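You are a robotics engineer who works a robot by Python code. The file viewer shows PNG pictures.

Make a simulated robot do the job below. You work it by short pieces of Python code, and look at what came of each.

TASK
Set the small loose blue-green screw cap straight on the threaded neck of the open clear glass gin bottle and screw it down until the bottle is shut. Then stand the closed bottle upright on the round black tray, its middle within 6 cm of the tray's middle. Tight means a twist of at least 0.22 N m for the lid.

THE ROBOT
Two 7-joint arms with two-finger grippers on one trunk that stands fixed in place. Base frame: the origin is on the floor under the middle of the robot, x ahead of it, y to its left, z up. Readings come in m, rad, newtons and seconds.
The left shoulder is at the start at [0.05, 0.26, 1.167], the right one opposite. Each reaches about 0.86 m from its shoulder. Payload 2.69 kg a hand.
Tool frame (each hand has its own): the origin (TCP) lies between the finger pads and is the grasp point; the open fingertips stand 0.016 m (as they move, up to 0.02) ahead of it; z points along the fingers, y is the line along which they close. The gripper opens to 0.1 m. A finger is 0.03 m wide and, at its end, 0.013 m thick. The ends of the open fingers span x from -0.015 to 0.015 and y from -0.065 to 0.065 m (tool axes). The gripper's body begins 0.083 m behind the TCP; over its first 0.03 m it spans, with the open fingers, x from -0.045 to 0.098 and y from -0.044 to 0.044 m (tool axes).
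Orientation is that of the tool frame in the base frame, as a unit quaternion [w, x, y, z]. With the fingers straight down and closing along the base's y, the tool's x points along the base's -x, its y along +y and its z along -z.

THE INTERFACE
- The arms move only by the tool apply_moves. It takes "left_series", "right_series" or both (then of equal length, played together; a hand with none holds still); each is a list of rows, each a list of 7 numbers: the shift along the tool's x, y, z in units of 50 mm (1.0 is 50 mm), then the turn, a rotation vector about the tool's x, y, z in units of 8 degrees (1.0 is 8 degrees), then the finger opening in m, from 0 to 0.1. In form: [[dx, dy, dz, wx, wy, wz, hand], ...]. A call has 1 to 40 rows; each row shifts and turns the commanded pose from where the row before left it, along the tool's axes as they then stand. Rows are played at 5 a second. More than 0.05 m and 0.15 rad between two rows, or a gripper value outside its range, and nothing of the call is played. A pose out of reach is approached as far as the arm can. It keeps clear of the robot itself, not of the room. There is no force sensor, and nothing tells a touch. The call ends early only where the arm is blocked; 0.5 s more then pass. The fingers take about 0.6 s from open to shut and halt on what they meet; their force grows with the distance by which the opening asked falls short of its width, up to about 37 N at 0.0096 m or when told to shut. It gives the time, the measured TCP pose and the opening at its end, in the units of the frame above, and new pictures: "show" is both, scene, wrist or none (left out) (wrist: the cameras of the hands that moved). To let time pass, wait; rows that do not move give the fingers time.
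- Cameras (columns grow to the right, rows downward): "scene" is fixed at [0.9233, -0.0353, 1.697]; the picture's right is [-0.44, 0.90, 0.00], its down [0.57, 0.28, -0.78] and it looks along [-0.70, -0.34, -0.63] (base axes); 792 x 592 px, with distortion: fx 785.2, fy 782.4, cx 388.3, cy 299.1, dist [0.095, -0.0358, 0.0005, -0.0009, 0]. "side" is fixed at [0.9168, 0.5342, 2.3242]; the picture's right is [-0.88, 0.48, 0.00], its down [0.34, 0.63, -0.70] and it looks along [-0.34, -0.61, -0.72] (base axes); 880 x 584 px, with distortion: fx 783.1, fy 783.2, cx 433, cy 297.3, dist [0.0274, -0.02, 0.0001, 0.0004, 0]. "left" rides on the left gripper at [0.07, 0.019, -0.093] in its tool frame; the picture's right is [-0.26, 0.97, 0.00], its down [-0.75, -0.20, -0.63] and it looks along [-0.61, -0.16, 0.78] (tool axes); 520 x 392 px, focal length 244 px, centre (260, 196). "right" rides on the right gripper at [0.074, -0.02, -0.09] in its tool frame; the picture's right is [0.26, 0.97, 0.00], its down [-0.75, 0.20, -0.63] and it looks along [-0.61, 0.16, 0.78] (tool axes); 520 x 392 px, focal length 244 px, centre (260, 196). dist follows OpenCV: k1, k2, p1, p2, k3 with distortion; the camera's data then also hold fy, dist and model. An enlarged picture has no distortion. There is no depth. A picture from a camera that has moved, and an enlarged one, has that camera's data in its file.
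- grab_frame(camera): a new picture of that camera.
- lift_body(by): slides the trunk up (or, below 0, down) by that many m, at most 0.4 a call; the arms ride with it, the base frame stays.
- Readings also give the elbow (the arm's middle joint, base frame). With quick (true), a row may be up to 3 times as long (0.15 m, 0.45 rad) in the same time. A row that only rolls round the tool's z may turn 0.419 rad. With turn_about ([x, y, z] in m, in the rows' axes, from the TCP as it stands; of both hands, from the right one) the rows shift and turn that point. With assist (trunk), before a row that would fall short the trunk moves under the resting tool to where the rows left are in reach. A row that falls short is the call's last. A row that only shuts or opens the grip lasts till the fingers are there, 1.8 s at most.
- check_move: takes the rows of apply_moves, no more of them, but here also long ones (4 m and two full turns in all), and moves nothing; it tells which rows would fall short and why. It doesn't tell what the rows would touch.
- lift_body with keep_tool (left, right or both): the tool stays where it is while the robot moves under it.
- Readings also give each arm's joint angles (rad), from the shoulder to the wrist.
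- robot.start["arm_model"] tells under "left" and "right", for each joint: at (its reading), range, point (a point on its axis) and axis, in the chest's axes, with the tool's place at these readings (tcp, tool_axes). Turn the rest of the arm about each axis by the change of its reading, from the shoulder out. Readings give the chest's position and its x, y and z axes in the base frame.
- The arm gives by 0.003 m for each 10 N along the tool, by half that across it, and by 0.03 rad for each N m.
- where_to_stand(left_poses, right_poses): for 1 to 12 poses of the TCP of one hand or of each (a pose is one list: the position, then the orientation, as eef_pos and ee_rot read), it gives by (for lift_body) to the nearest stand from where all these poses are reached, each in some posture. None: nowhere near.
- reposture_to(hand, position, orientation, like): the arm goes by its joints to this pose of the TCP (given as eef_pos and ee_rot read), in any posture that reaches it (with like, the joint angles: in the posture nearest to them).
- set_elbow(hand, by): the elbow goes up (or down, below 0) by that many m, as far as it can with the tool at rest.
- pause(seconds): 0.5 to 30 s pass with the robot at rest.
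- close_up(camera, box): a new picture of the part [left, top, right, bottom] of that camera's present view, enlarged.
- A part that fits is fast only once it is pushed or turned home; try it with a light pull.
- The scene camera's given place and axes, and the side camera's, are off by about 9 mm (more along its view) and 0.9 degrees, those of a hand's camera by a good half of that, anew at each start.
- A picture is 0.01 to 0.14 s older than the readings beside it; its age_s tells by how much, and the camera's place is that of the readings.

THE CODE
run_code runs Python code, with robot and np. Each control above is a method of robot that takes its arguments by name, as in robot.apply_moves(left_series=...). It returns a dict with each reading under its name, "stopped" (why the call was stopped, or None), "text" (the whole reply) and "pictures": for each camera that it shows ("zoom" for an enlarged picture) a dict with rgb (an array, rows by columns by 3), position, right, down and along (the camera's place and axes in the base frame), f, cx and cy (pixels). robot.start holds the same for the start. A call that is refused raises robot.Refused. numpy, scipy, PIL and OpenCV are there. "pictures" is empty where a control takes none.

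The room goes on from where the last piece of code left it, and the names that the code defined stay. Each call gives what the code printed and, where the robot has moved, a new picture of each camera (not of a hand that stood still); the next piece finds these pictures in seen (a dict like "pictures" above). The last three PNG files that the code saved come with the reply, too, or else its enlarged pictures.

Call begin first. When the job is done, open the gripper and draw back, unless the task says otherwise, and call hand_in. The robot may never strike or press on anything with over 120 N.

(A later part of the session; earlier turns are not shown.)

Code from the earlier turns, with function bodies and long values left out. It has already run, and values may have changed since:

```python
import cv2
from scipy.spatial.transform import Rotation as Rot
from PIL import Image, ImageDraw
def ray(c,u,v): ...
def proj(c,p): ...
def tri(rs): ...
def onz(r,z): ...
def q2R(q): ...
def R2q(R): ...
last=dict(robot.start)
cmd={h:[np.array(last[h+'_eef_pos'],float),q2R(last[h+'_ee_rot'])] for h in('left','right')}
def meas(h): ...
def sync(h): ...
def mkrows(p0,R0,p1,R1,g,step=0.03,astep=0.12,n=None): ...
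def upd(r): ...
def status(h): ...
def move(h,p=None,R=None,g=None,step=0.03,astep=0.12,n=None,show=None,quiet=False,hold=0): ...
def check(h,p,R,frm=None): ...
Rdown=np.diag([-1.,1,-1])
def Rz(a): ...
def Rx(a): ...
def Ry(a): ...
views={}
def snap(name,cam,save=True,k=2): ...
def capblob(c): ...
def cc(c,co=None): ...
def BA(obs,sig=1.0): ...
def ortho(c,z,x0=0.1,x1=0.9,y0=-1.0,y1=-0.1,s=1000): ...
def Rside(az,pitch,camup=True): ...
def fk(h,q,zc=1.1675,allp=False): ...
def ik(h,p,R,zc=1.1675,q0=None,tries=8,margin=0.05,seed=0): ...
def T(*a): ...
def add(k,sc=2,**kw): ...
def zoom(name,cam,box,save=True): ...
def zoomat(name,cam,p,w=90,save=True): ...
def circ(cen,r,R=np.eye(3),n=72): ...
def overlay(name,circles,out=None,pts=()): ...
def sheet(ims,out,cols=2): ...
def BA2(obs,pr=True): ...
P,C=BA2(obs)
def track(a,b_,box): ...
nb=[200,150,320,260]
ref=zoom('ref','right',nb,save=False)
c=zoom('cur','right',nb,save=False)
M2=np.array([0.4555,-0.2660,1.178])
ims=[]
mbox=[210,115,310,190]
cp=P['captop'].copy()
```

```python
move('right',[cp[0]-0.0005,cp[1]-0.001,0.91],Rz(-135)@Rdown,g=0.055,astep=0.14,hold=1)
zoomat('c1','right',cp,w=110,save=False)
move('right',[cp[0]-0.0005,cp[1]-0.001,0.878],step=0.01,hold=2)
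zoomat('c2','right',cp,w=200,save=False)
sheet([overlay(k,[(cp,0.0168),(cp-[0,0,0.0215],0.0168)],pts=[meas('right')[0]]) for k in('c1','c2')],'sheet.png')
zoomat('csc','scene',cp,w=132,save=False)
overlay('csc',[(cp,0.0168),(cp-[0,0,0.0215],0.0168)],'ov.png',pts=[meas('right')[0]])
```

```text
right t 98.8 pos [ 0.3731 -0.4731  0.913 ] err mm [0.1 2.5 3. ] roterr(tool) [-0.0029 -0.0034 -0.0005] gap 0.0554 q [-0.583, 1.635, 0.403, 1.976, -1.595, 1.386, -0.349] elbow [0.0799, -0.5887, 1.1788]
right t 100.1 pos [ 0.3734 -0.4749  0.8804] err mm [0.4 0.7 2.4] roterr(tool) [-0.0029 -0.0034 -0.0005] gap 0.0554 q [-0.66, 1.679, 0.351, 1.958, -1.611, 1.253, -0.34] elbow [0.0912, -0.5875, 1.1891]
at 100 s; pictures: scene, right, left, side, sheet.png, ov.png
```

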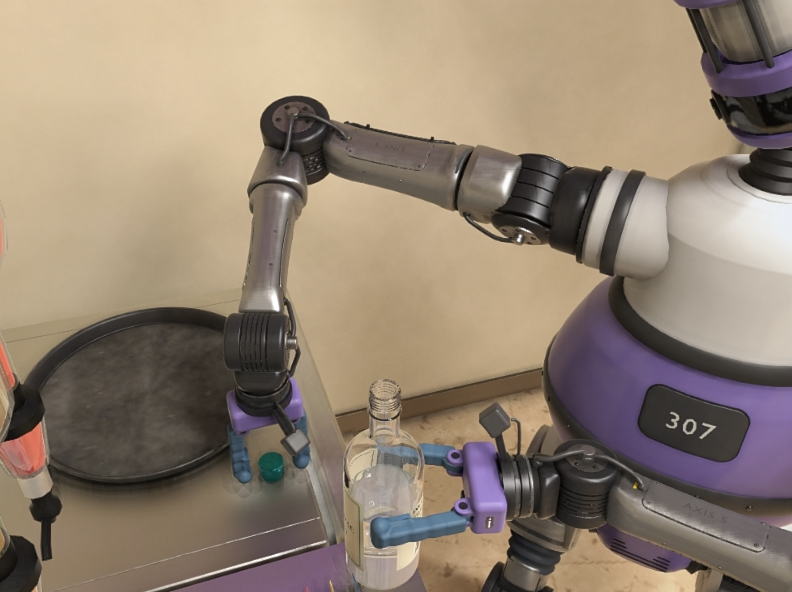

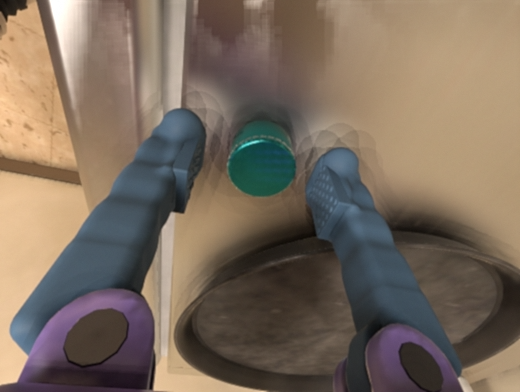

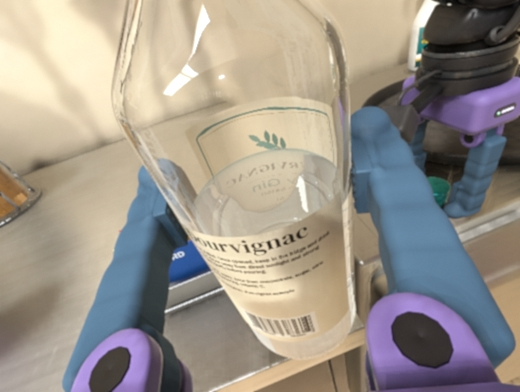

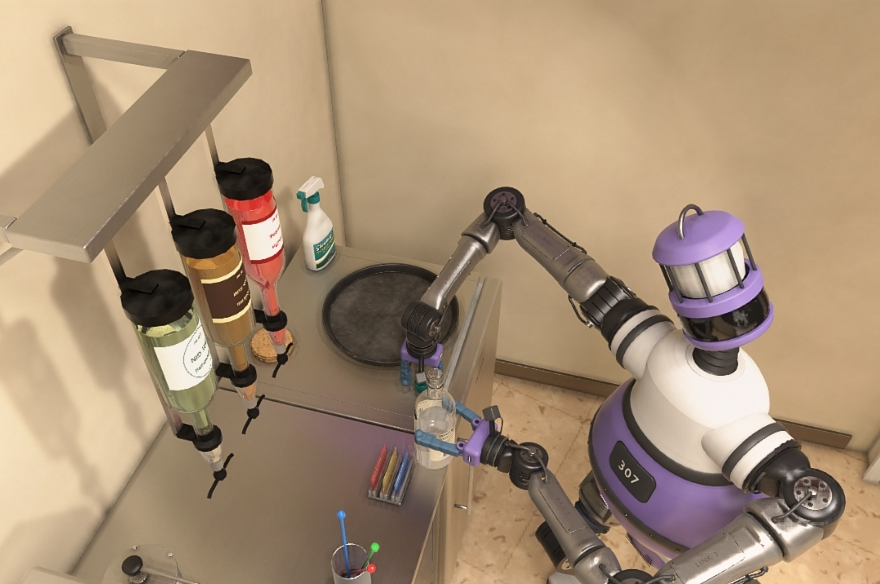

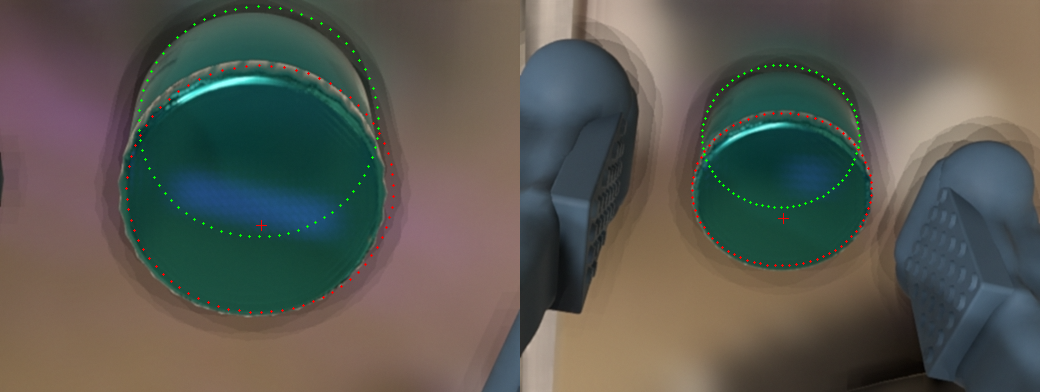

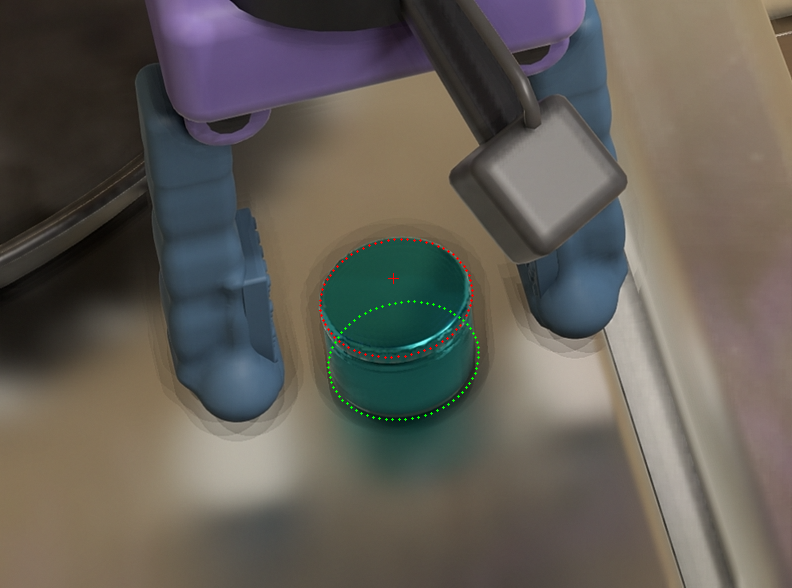

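```python
pc=np.array([cp[0]-0.0005,cp[1]-0.001,0.873])
move('right',pc,g=0.042,hold=1)
move('right',g=0.029,hold=2)
cbox=[200,115,320,215]
zoom('c3','right',cbox,save=False)
move('right',g=0.05,hold=1)
move('right',pc,Rz(-45)@Rdown,astep=0.14,hold=1)
zoom('c4','right',cbox,save=False)
move('right',g=0.04,hold=1)
move('right',g=0.0,hold=2)
zoom('c5','right',cbox,save=False)
move('right',pc+[0,0,0.04],step=0.01,hold=1)
zoom('c6','right',cbox,save=False)
sheet([Image.fromarray(views[k]['rgb']) for k in('c3','c4','c5','c6')],'sheet.png')
```

```text
right t 100.6 pos [ 0.3734 -0.4764  0.875 ] err mm [ 0.4 -0.8  2. ] roterr(tool) [-0.0029 -0.0034 -0.0005] gap 0.0417 q [-0.675, 1.688, 0.346, 1.953, -1.611, 1.232, -0.34] elbow [0.0934, -0.5888, 1.1874]
right t 101.6 pos [ 0.3731 -0.4763  0.8753] err mm [ 0.1 -0.7  2.3] roterr(tool) [-0.0029 -0.0034 -0.0005] gap 0.0343 q [-0.672, 1.686, 0.346, 1.953, -1.613, 1.234, -0.34] elbow [0.0889, -0.5883, 1.1836]
right t 102.4 pos [ 0.3731 -0.4745  0.8746] err mm [0.1 1.1 1.6] roterr(tool) [-0.0029 -0.0034 -0.0005] gap 0.0506 q [-0.675, 1.691, 0.346, 1.953, -1.611, 1.229, -0.337] elbow [0.095, -0.5862, 1.1897]
right t 105.2 pos [ 0.3728 -0.476   0.8757] err mm [-0.2 -0.4  2.7] roterr(tool) [-0.0037  0.0015 -0.0014] gap 0.0506 q [-0.641, 1.684, 0.316, 1.951, -1.604, 1.23, -1.918] elbow [0.0929, -0.5889, 1.1882]
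right t 105.9 pos [ 0.3722 -0.476   0.8758] err mm [-0.8 -0.4  2.8] roterr(tool) [-0.0037  0.0015 -0.0014] gap 0.0407 q [-0.642, 1.684, 0.316, 1.953, -1.606, 1.229, -1.918] elbow [0.0929, -0.5889, 1.1882]
right t 107.1 pos [ 0.3737 -0.4755  0.8755] err mm [0.7 0.1 2.5] roterr(tool) [-0.0037  0.0015 -0.0014] gap 0.0334 q [-0.644, 1.689, 0.316, 1.951, -1.604, 1.223, -1.916] elbow [0.0906, -0.5862, 1.1893]
right t 108.5 pos [ 0.3724 -0.475   0.9157] err mm [-0.6  0.6  2.7] roterr(tool) [-0.0037  0.0015 -0.0014] gap 0.0334 q [-0.518, 1.623, 0.351, 1.979, -1.593, 1.396, -1.925] elbow [0.075, -0.5882, 1.1763]
at 108 s; pictures: scene, right, side, sheet.png
```

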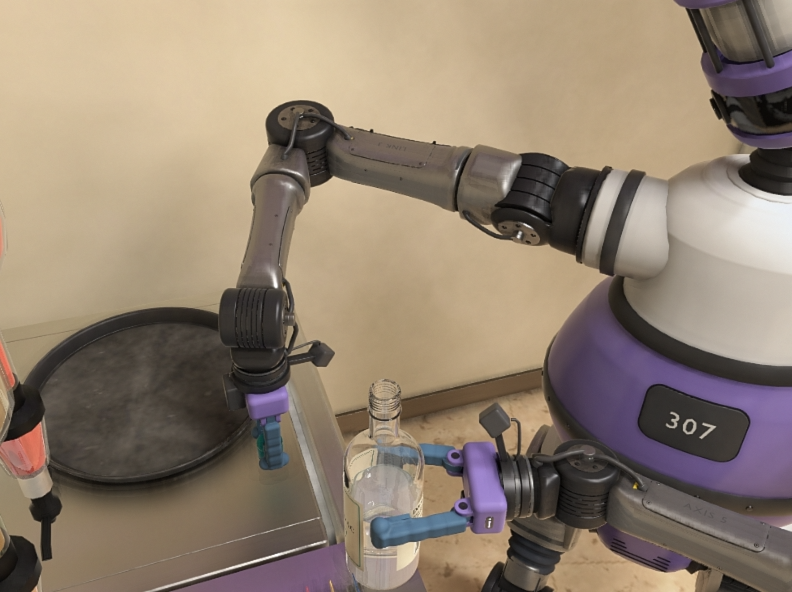

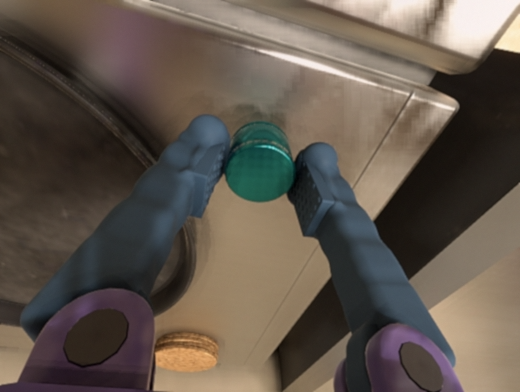

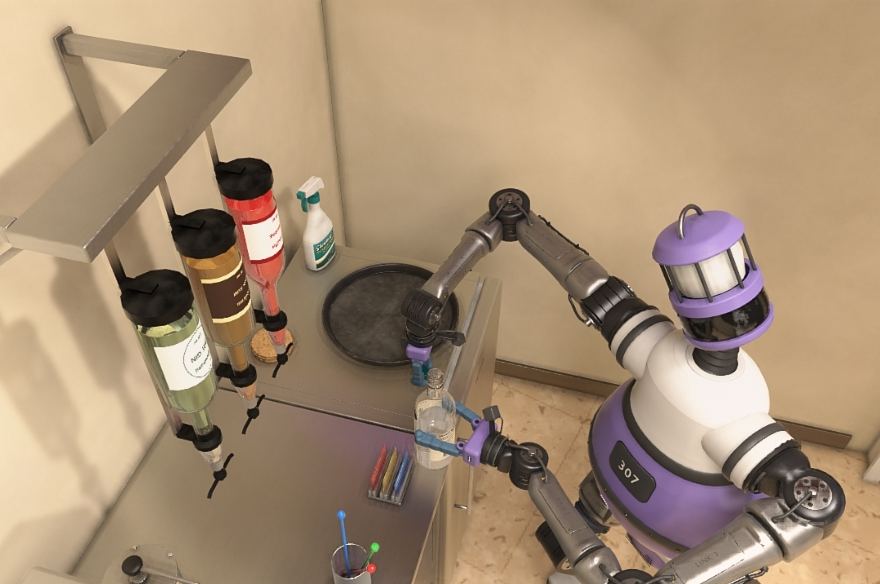

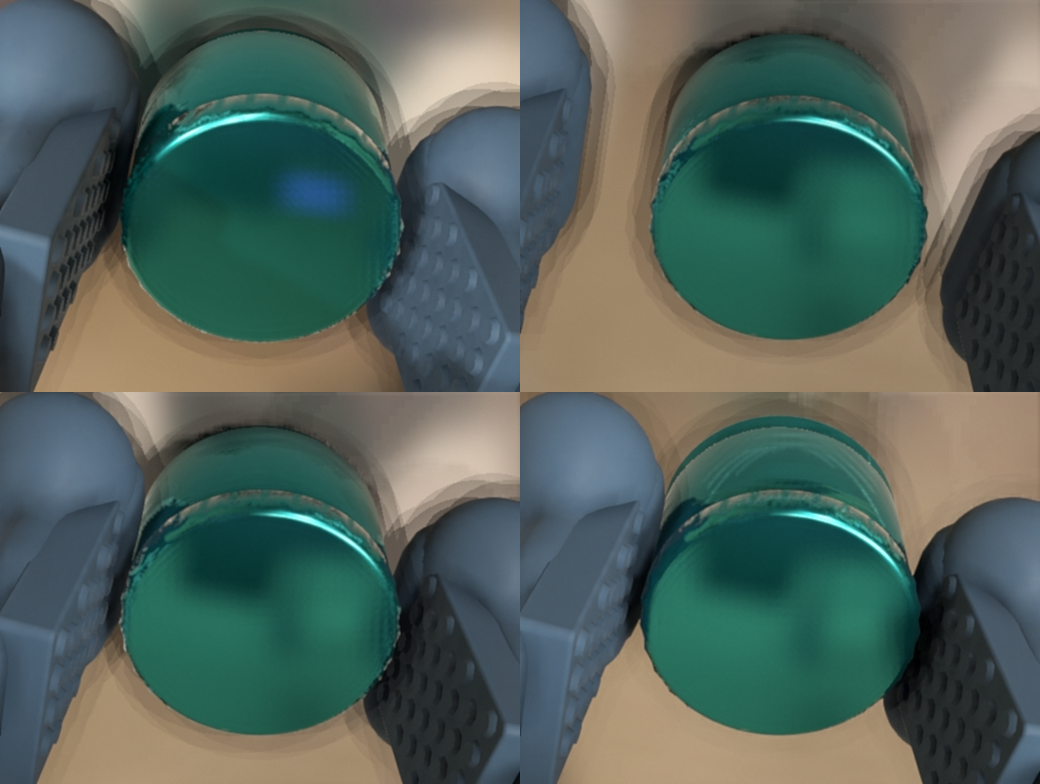

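```python
move('right',[0.375,-0.47,1.24],Rz(-30)@Rdown)
yaw0=15
check('right',[0.456,-0.2668,1.24],Rz(yaw0)@Rdown)
move('right',[0.456,-0.2668,1.24],Rz(yaw0)@Rdown)
r=move('right',[0.456,-0.2668,1.209],step=0.01,hold=2);print([l for l in r['text'].split('\n') if 'allow' in l])
status('left')
def look(tag='k'):
    p,R=meas('right');ct=p+R@[0,0,0.0015];cb=p+R@[0,0,0.0228]
    zoom(tag+'r','right',[195,95,325,215],save=False)
    zoom(tag+'s','scene',[320,340,452,440],save=False);zoom(tag+'d','side',[380,340,490,413],save=False)
    ims=[overlay(tag+k,[(M2,0.0138),(ct,0.0168),(cb,0.0165)]) for k in 'sd']
    sheet([Image.fromarray(views[tag+k]['rgb']) for k in 'sd'],'look.png')
    overlay(tag+'r',[(M2,0.0138),(M2-[0,0,0.025],0.0157),(ct,0.0168)]).resize((1040,784),Image.LANCZOS).save('lookr.png')
look()
print(track(views['nsc'],zoomat('t','scene',M2,w=132,save=False),(280,380,490,500)))
```

```text
right t 111.5 pos [ 0.3767 -0.4708  1.2434] err mm [ 1.7 -0.8  3.4] roterr(tool) [0.0005 0.0019 0.0003] gap 0.0334 q [-0.091, 2.108, 0.49, 1.6, -0.991, 1.883, -2.335] elbow [0.0846, -0.5399, 1.3378]
every row is in reach
right t 113.7 pos [ 0.4565 -0.2672  1.2431] err mm [ 0.5 -0.4  3.1] roterr(tool) [ 0.0008 -0.006  -0.0011] gap 0.0334 q [-0.562, 2.464, 0.965, 1.539, -0.848, 1.721, -2.723] elbow [0.203, -0.4541, 1.3856]
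right t 115.0 pos [ 0.4557 -0.2661  1.2096] err mm [-0.3  0.7  0.6] roterr(tool) [ 0.0022 -0.0017  0.0032] gap 0.0334 q [-0.585, 2.44, 0.941, 1.616, -0.873, 1.651, -2.697] elbow [0.2049, -0.4617, 1.3756]
["right joints allow a turn about the tool's z of: [5.76, -0.349]"]
left t 115.0 pos [ 0.4545 -0.2651  1.031 ] err mm [-1.   0.7  1. ] roterr(tool) [-0.0036 -0.0019  0.0005] gap 0.0824 q [1.276, -0.026, -1.684, 1.609, -0.422, -0.621, -1.421] elbow [0.3662, 0.2326, 1.0641]
(0.22, 2.89, 0.98)
at 115 s; pictures: scene, right, left, side, look.png, lookr.png
```

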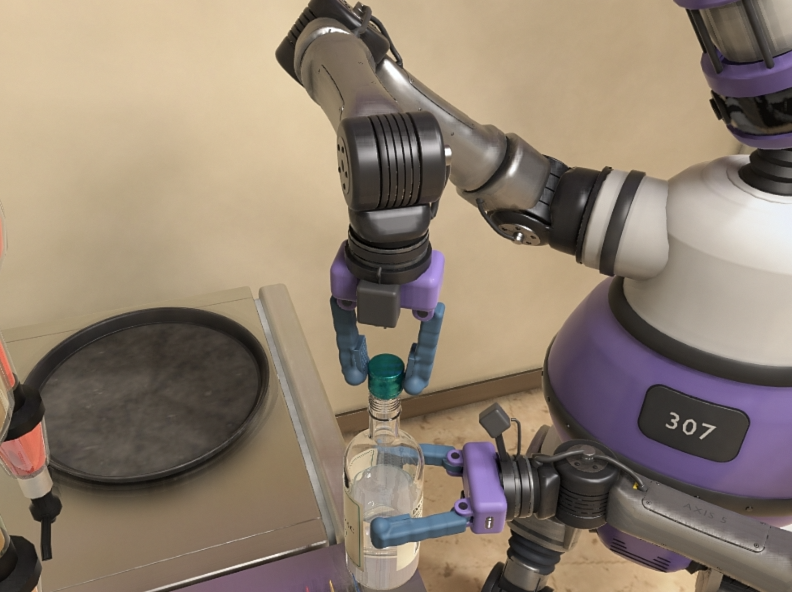

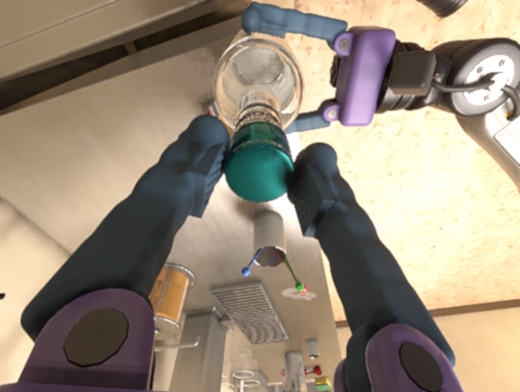

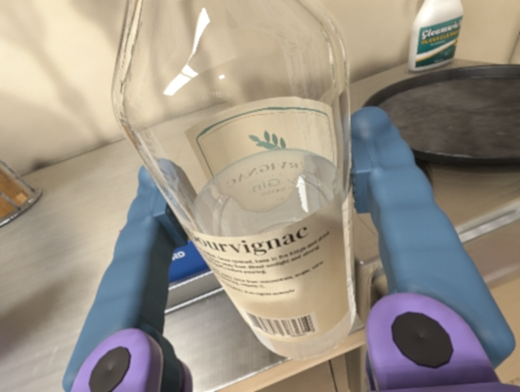

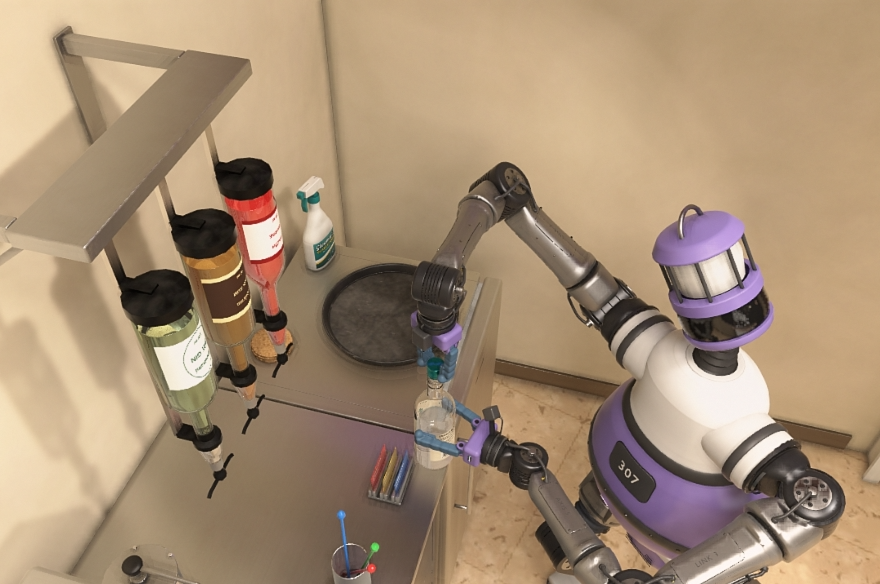

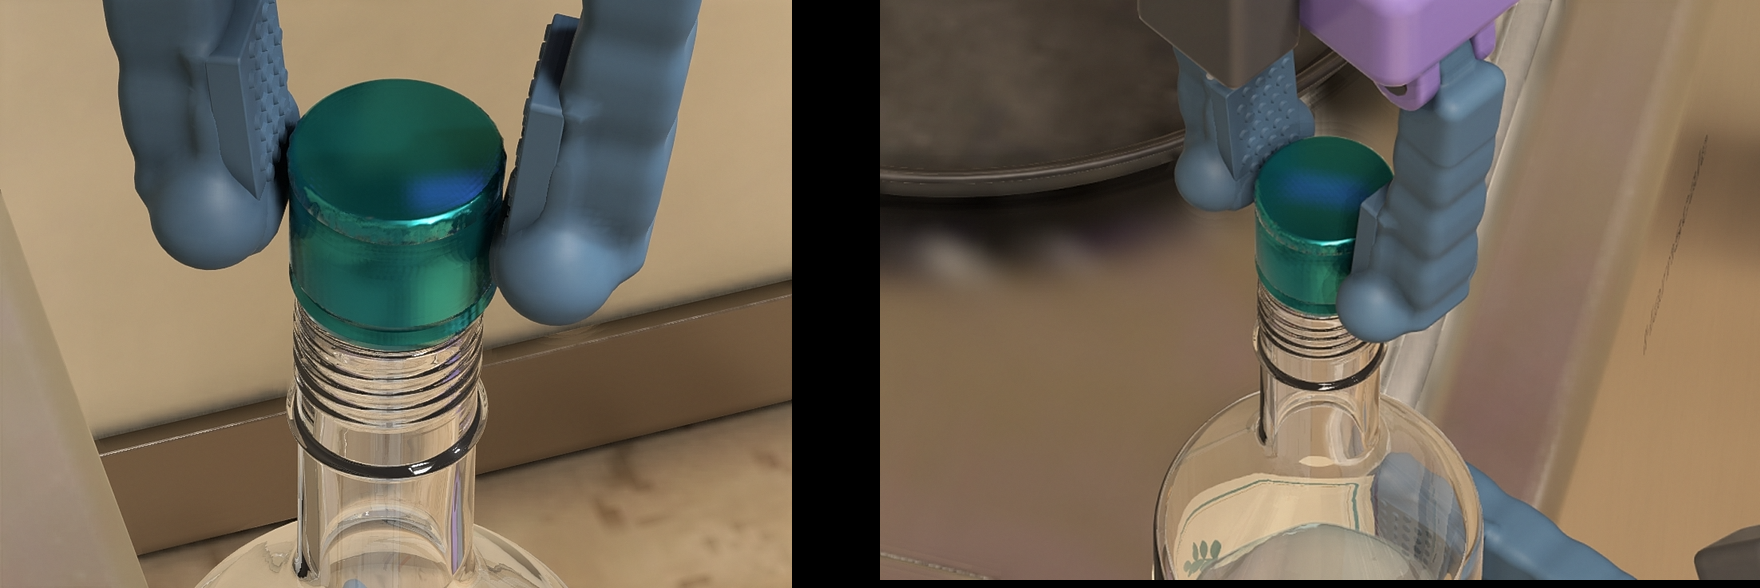

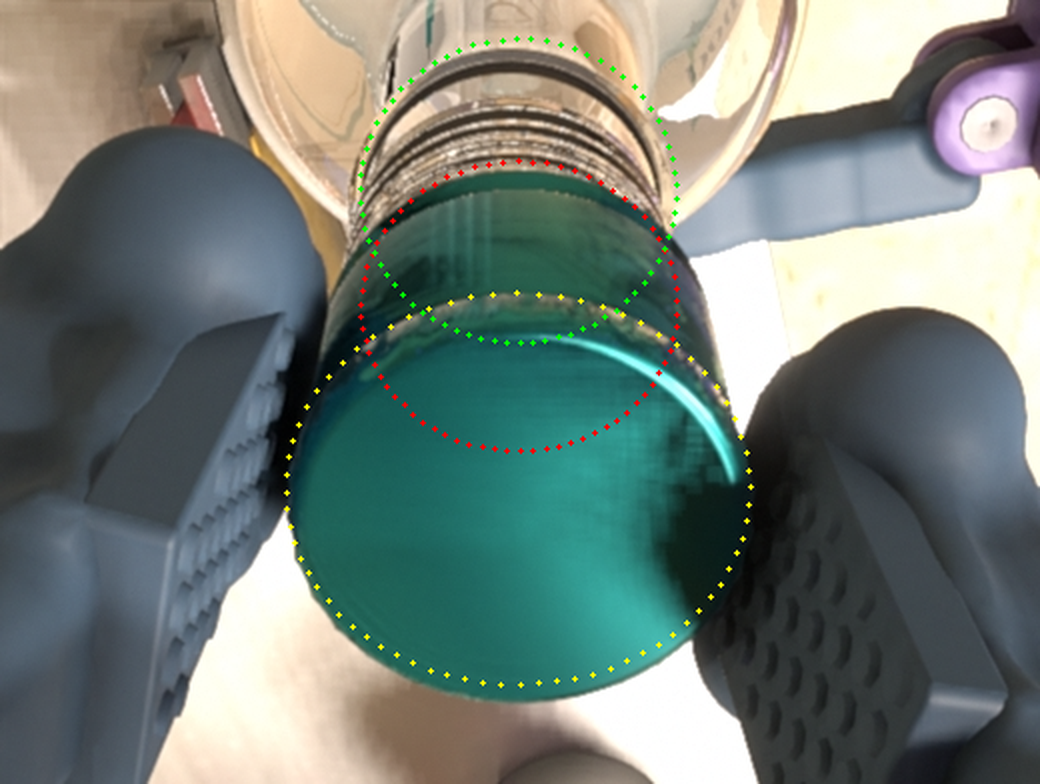

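```python
cxy=[0.4566,-0.2677]
move('right',[*cxy,1.203],hold=2)
look()
```

```text
right t 115.7 pos [ 0.4572 -0.2669  1.2043] err mm [0.6 0.8 1.3] roterr(tool) [ 0.0025 -0.0037  0.0032] gap 0.0334 q [-0.588, 2.433, 0.935, 1.628, -0.88, 1.641, -2.695] elbow [0.2045, -0.4633, 1.3726]
at 116 s; pictures: scene, right, side, look.png, lookr.png
```

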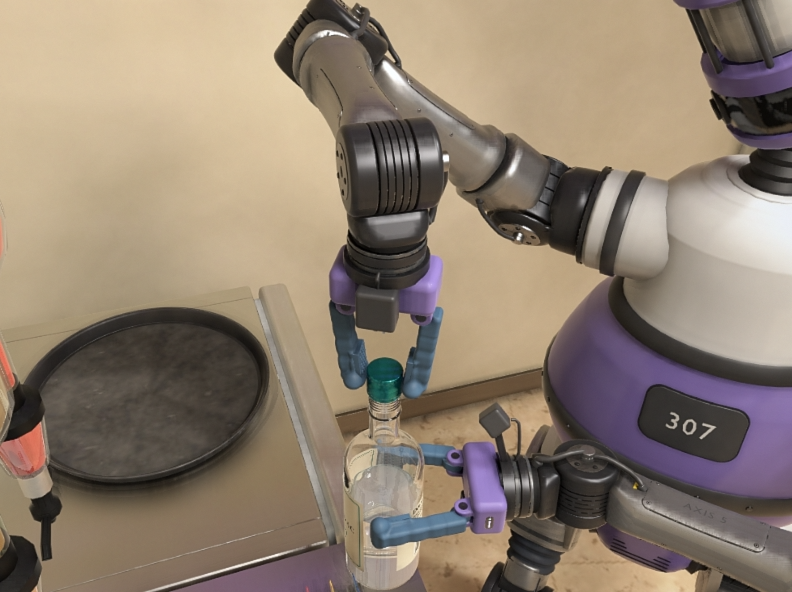

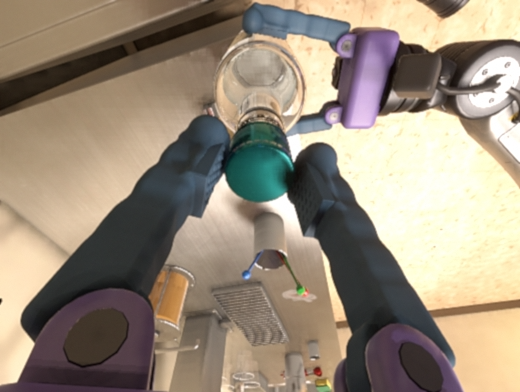

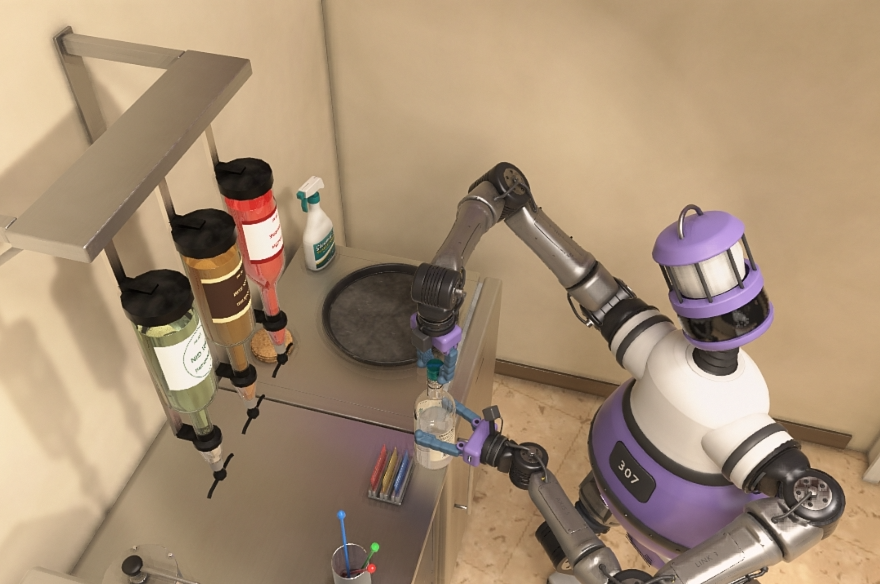

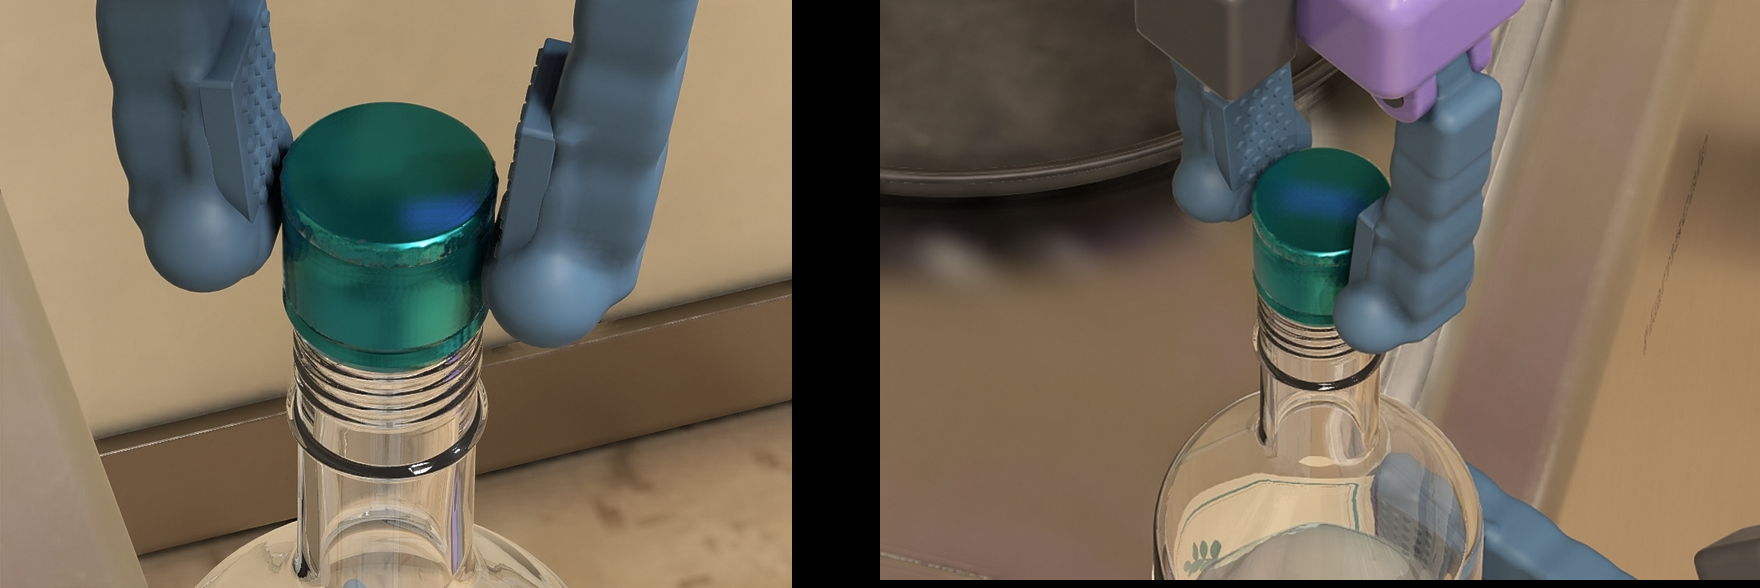

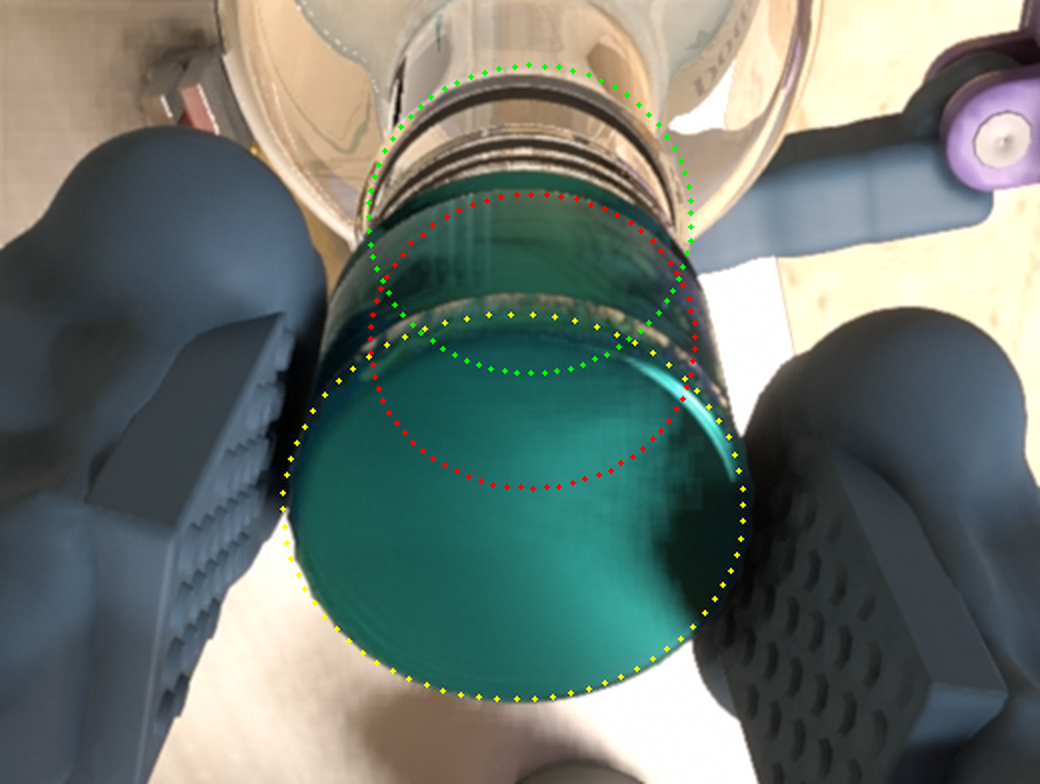

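```python
sbox=[320,340,452,440]
def captopv(c):
    hsv=cv2.cvtColor(np.ascontiguousarray(c['rgb']),cv2.COLOR_RGB2HSV)
    m=((hsv[...,0]>70)&(hsv[...,0]<98)&(hsv[...,1]>130)&(hsv[...,2]>25))
    col=m[:,375:402].mean(1)>0.6;idx=np.where(col)[0]
    return (int(idx.min()),int(idx.max())) if len(idx) else None
print(captopv(views['ks']))
for z in (1.200,1.197,1.194,1.191,1.188,1.185,1.182,1.179):
    move('right',[*cxy,z],hold=2)
    c=zoom('cur','scene',sbox,save=False);print('   cap rows',captopv(c),'left',last['left_eef_pos'])
    if last['right_eef_pos'][2]-z>0.0045: break
look()
```

```text
(103, 367)
right t 116.4 pos [ 0.4571 -0.2686  1.2027] err mm [ 0.5 -0.9  2.7] roterr(tool) [ 0.0025 -0.0037  0.0032] gap 0.0334 q [-0.59, 2.431, 0.932, 1.634, -0.883, 1.635, -2.695] elbow [0.2045, -0.4633, 1.3726]
   cap rows (117, 381) left [0.4545, -0.2651, 1.031]
right t 117.1 pos [ 0.4567 -0.2679  1.1972] err mm [ 0.1 -0.2  0.2] roterr(tool) [ 0.0022 -0.0017  0.0032] gap 0.0334 q [-0.593, 2.428, 0.93, 1.644, -0.887, 1.627, -2.691] elbow [0.206, -0.465, 1.3755]
   cap rows (135, 397) left [0.4545, -0.2651, 1.031]
right t 117.8 pos [ 0.4569 -0.2672  1.195 ] err mm [0.3 0.5 1. ] roterr(tool) [ 0.0025 -0.0037  0.0032] gap 0.0334 q [-0.595, 2.424, 0.927, 1.651, -0.888, 1.62, -2.69] elbow [0.2071, -0.4648, 1.3738]
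   cap rows (147, 409) left [0.4545, -0.2651, 1.031]
right t 118.5 pos [ 0.4575 -0.2685  1.1918] err mm [ 0.9 -0.8  0.8] roterr(tool) [ 0.0022 -0.0017  0.0032] gap 0.0334 q [-0.599, 2.424, 0.925, 1.655, -0.892, 1.613, -2.688] elbow [0.2074, -0.4651, 1.3712]
   cap rows (165, 426) left [0.4545, -0.2651, 1.031]
right t 119.2 pos [ 0.4574 -0.2688  1.1899] err mm [ 0.8 -1.1  1.9] roterr(tool) [ 0.0022 -0.0017  0.0032] gap 0.0334 q [-0.6, 2.423, 0.923, 1.66, -0.895, 1.609, -2.686] elbow [0.2026, -0.4669, 1.3708]
   cap rows (172, 433) left [0.4545, -0.2651, 1.031]
right t 119.9 pos [ 0.4563 -0.2665  1.1871] err mm [-0.3  1.2  2.1] roterr(tool) [ 0.0005 -0.004   0.0032] gap 0.0334 q [-0.62, 2.409, 0.944, 1.672, -0.913, 1.609, -2.672] elbow [0.2071, -0.4689, 1.3653]
   cap rows (192, 453) left [0.4544, -0.2651, 1.031]
right t 120.6 pos [ 0.4565 -0.2664  1.187 ] err mm [-0.1  1.3  5. ] roterr(tool) [ 0.0005 -0.004   0.0032] gap 0.0334 q [-0.621, 2.409, 0.944, 1.67, -0.913, 1.607, -2.674] elbow [0.2084, -0.4697, 1.3636]
   cap rows (193, 454) left [0.4545, -0.2651, 1.031]
at 121 s; pictures: scene, right, left, side, look.png, lookr.png
```

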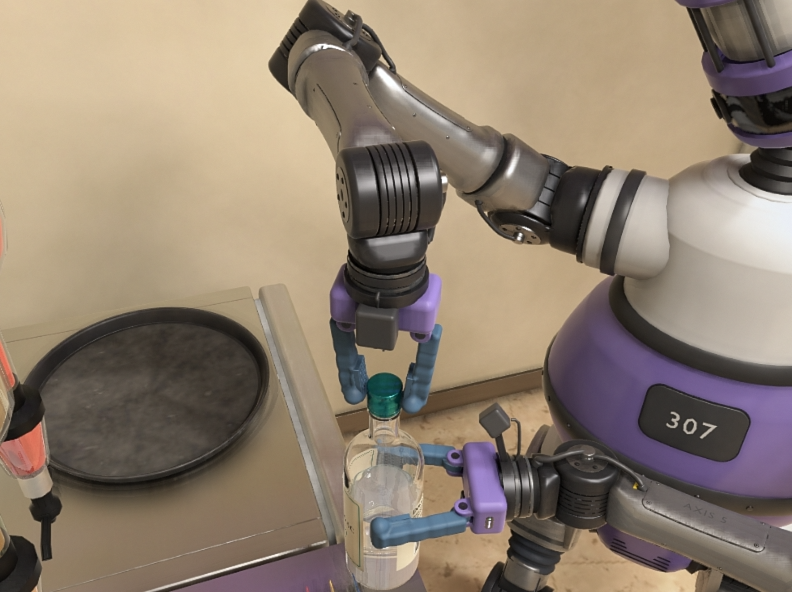

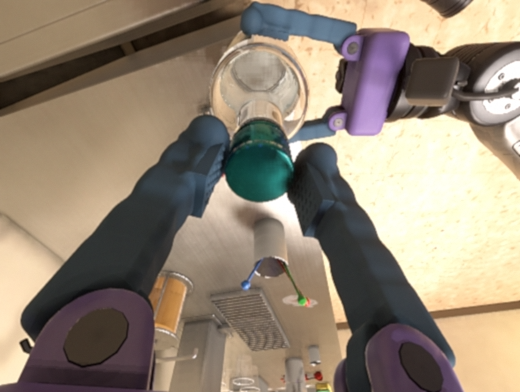

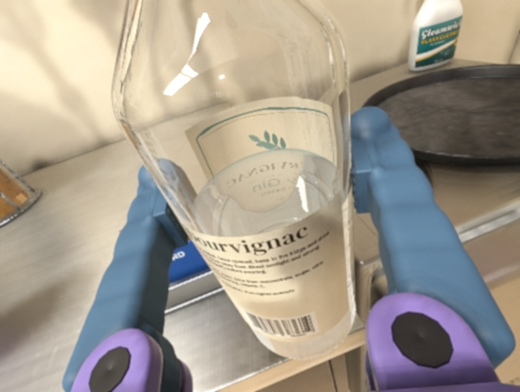

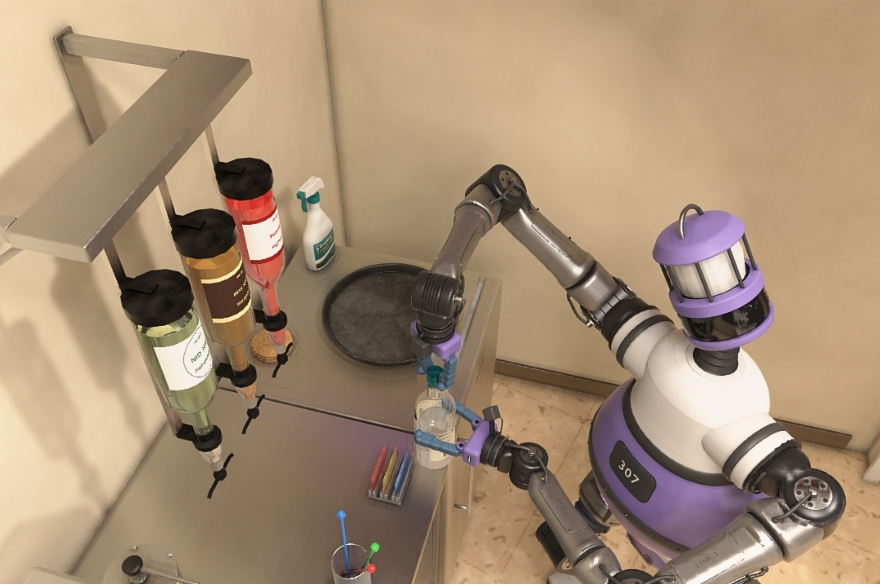

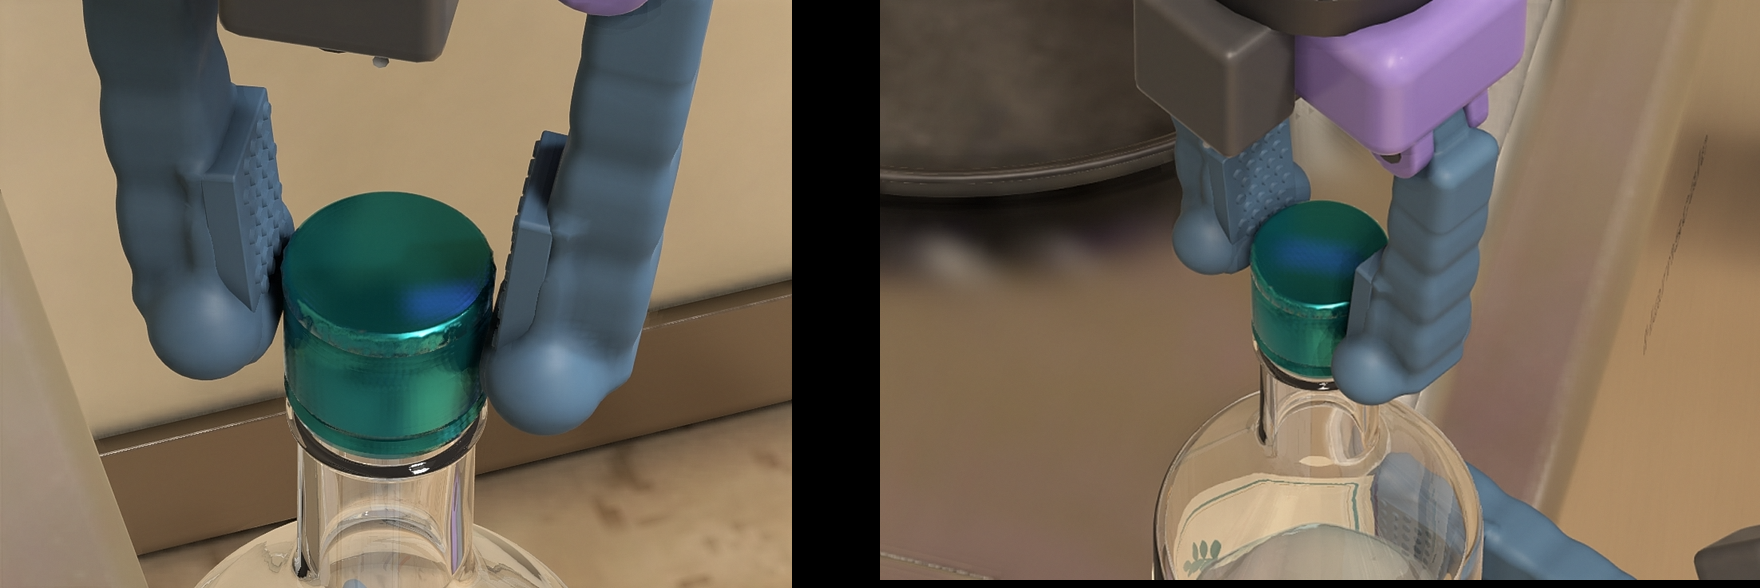

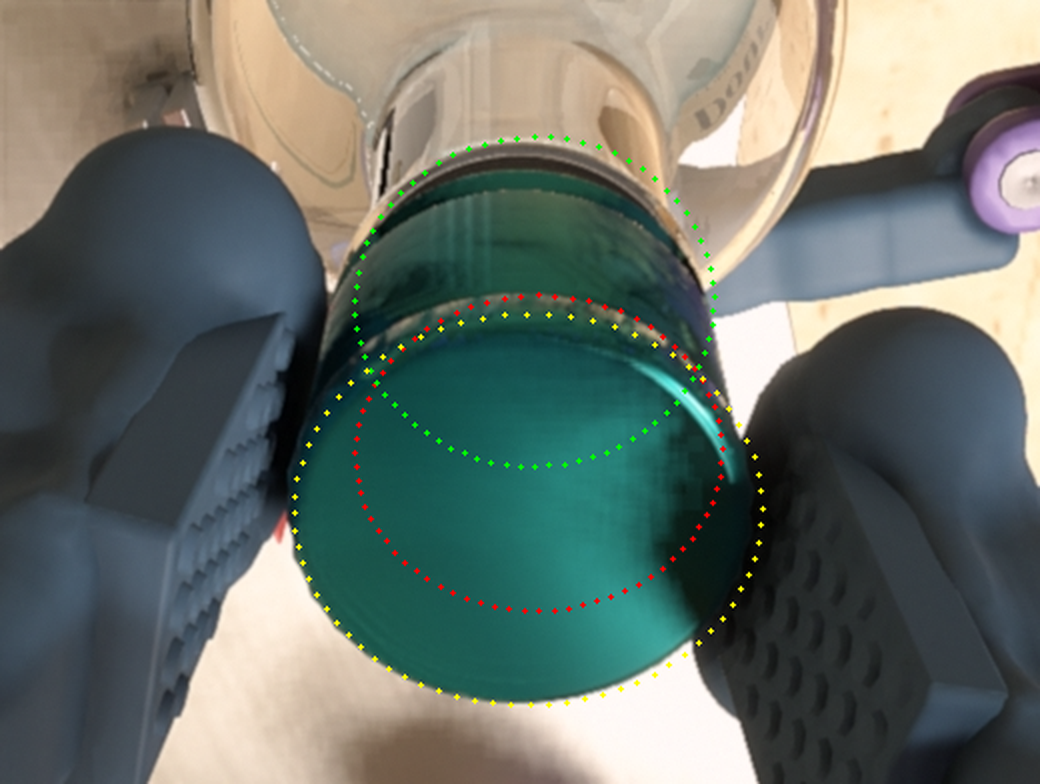

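```python
lbox=[190,200,350,320]
lref=zoom('lref','left',lbox,save=False)
yaw=yaw0;cxy=[0.4563,-0.2672];log=[]
def turn(d,dz=0.0,step=0.1):
    global yaw
    yaw-=d;z=cmd['right'][0][2]+dz
    r=move('right',[*cxy,z],Rz(yaw)@Rdown,astep=step,hold=1,quiet=True)
    p,R=meas('right');e=Rot.from_matrix(cmd['right'][1].T@R).as_rotvec()
    c=zoom('lcur','left',lbox,save=False);s=zoom('scur','scene',sbox,save=False)
    pl,Rl=meas('left');el=Rot.from_matrix(cmd['left'][1].T@Rl).as_rotvec()
    print('yaw',yaw,'cmdz %.4f'%z,'pos',p,'e',e,'gap',last['right_finger_gap'],'q7',last['right_joint angles'][6],'label',track(lref,c,(120,80,380,200)),'cap',captopv(s),'L',pl,el)
    return r
move('right',[*cxy,1.183],quiet=True)
for i in range(6):
    r=turn(30,-0.00025)
    if r['stopped']:break
look()
```

```text
yaw -15 cmdz 1.1827 pos [ 0.4564 -0.2665  1.1867] e [-0.0025 -0.0037 -0.0009] gap 0.0334 q7 -2.176 label (0.0, -0.02, 1.0) cap (194, 455) L [ 0.4545 -0.2651  1.031 ] [-0.0004 -0.0007  0.0012]
yaw -45 cmdz 1.1825 pos [ 0.4563 -0.2669  1.1858] e [-0.0015 -0.0037  0.0005] gap 0.0334 q7 -1.667 label (0.01, -0.02, 1.0) cap (194, 262) L [ 0.4544 -0.265   1.031 ] [-0.0016 -0.0014  0.0024]
yaw -75 cmdz 1.1822 pos [ 0.4561 -0.2668  1.1855] e [-0.0028 -0.0004 -0.0036] gap 0.0334 q7 -1.129 label (0.02, -0.05, 1.0) cap None L [ 0.4543 -0.2649  1.031 ] [-0.0009 -0.0002  0.0032]
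yaw -105 cmdz 1.1820 pos [ 0.4572 -0.2665  1.1853] e [-0.0016 -0.0012 -0.0024] gap 0.0334 q7 -0.616 label (0.01, -0.04, 1.0) cap (199, 460) L [ 0.4545 -0.2651  1.031 ] [-0.0028 -0.0007  0.0012]
yaw -135 cmdz 1.1817 pos [ 0.4571 -0.2665  1.185 ] e [-0.0026  0.0011 -0.0005] gap 0.0334 q7 -0.073 label (0.02, -0.07, 1.0) cap (201, 461) L [ 0.4545 -0.2651  1.031 ] [-0.0048  0.0012  0.0007]
yaw -165 cmdz 1.1815 pos [ 0.4557 -0.2682  1.1846] e [0.     0.     0.0009] gap 0.0334 q7 0.436 label (0.02, -0.07, 1.0) cap (218, 463) L [ 0.4545 -0.2651  1.031 ] [-0.0048 -0.0012 -0.0007]
at 130 s; pictures: scene, right, left, side, look.png, lookr.png
```

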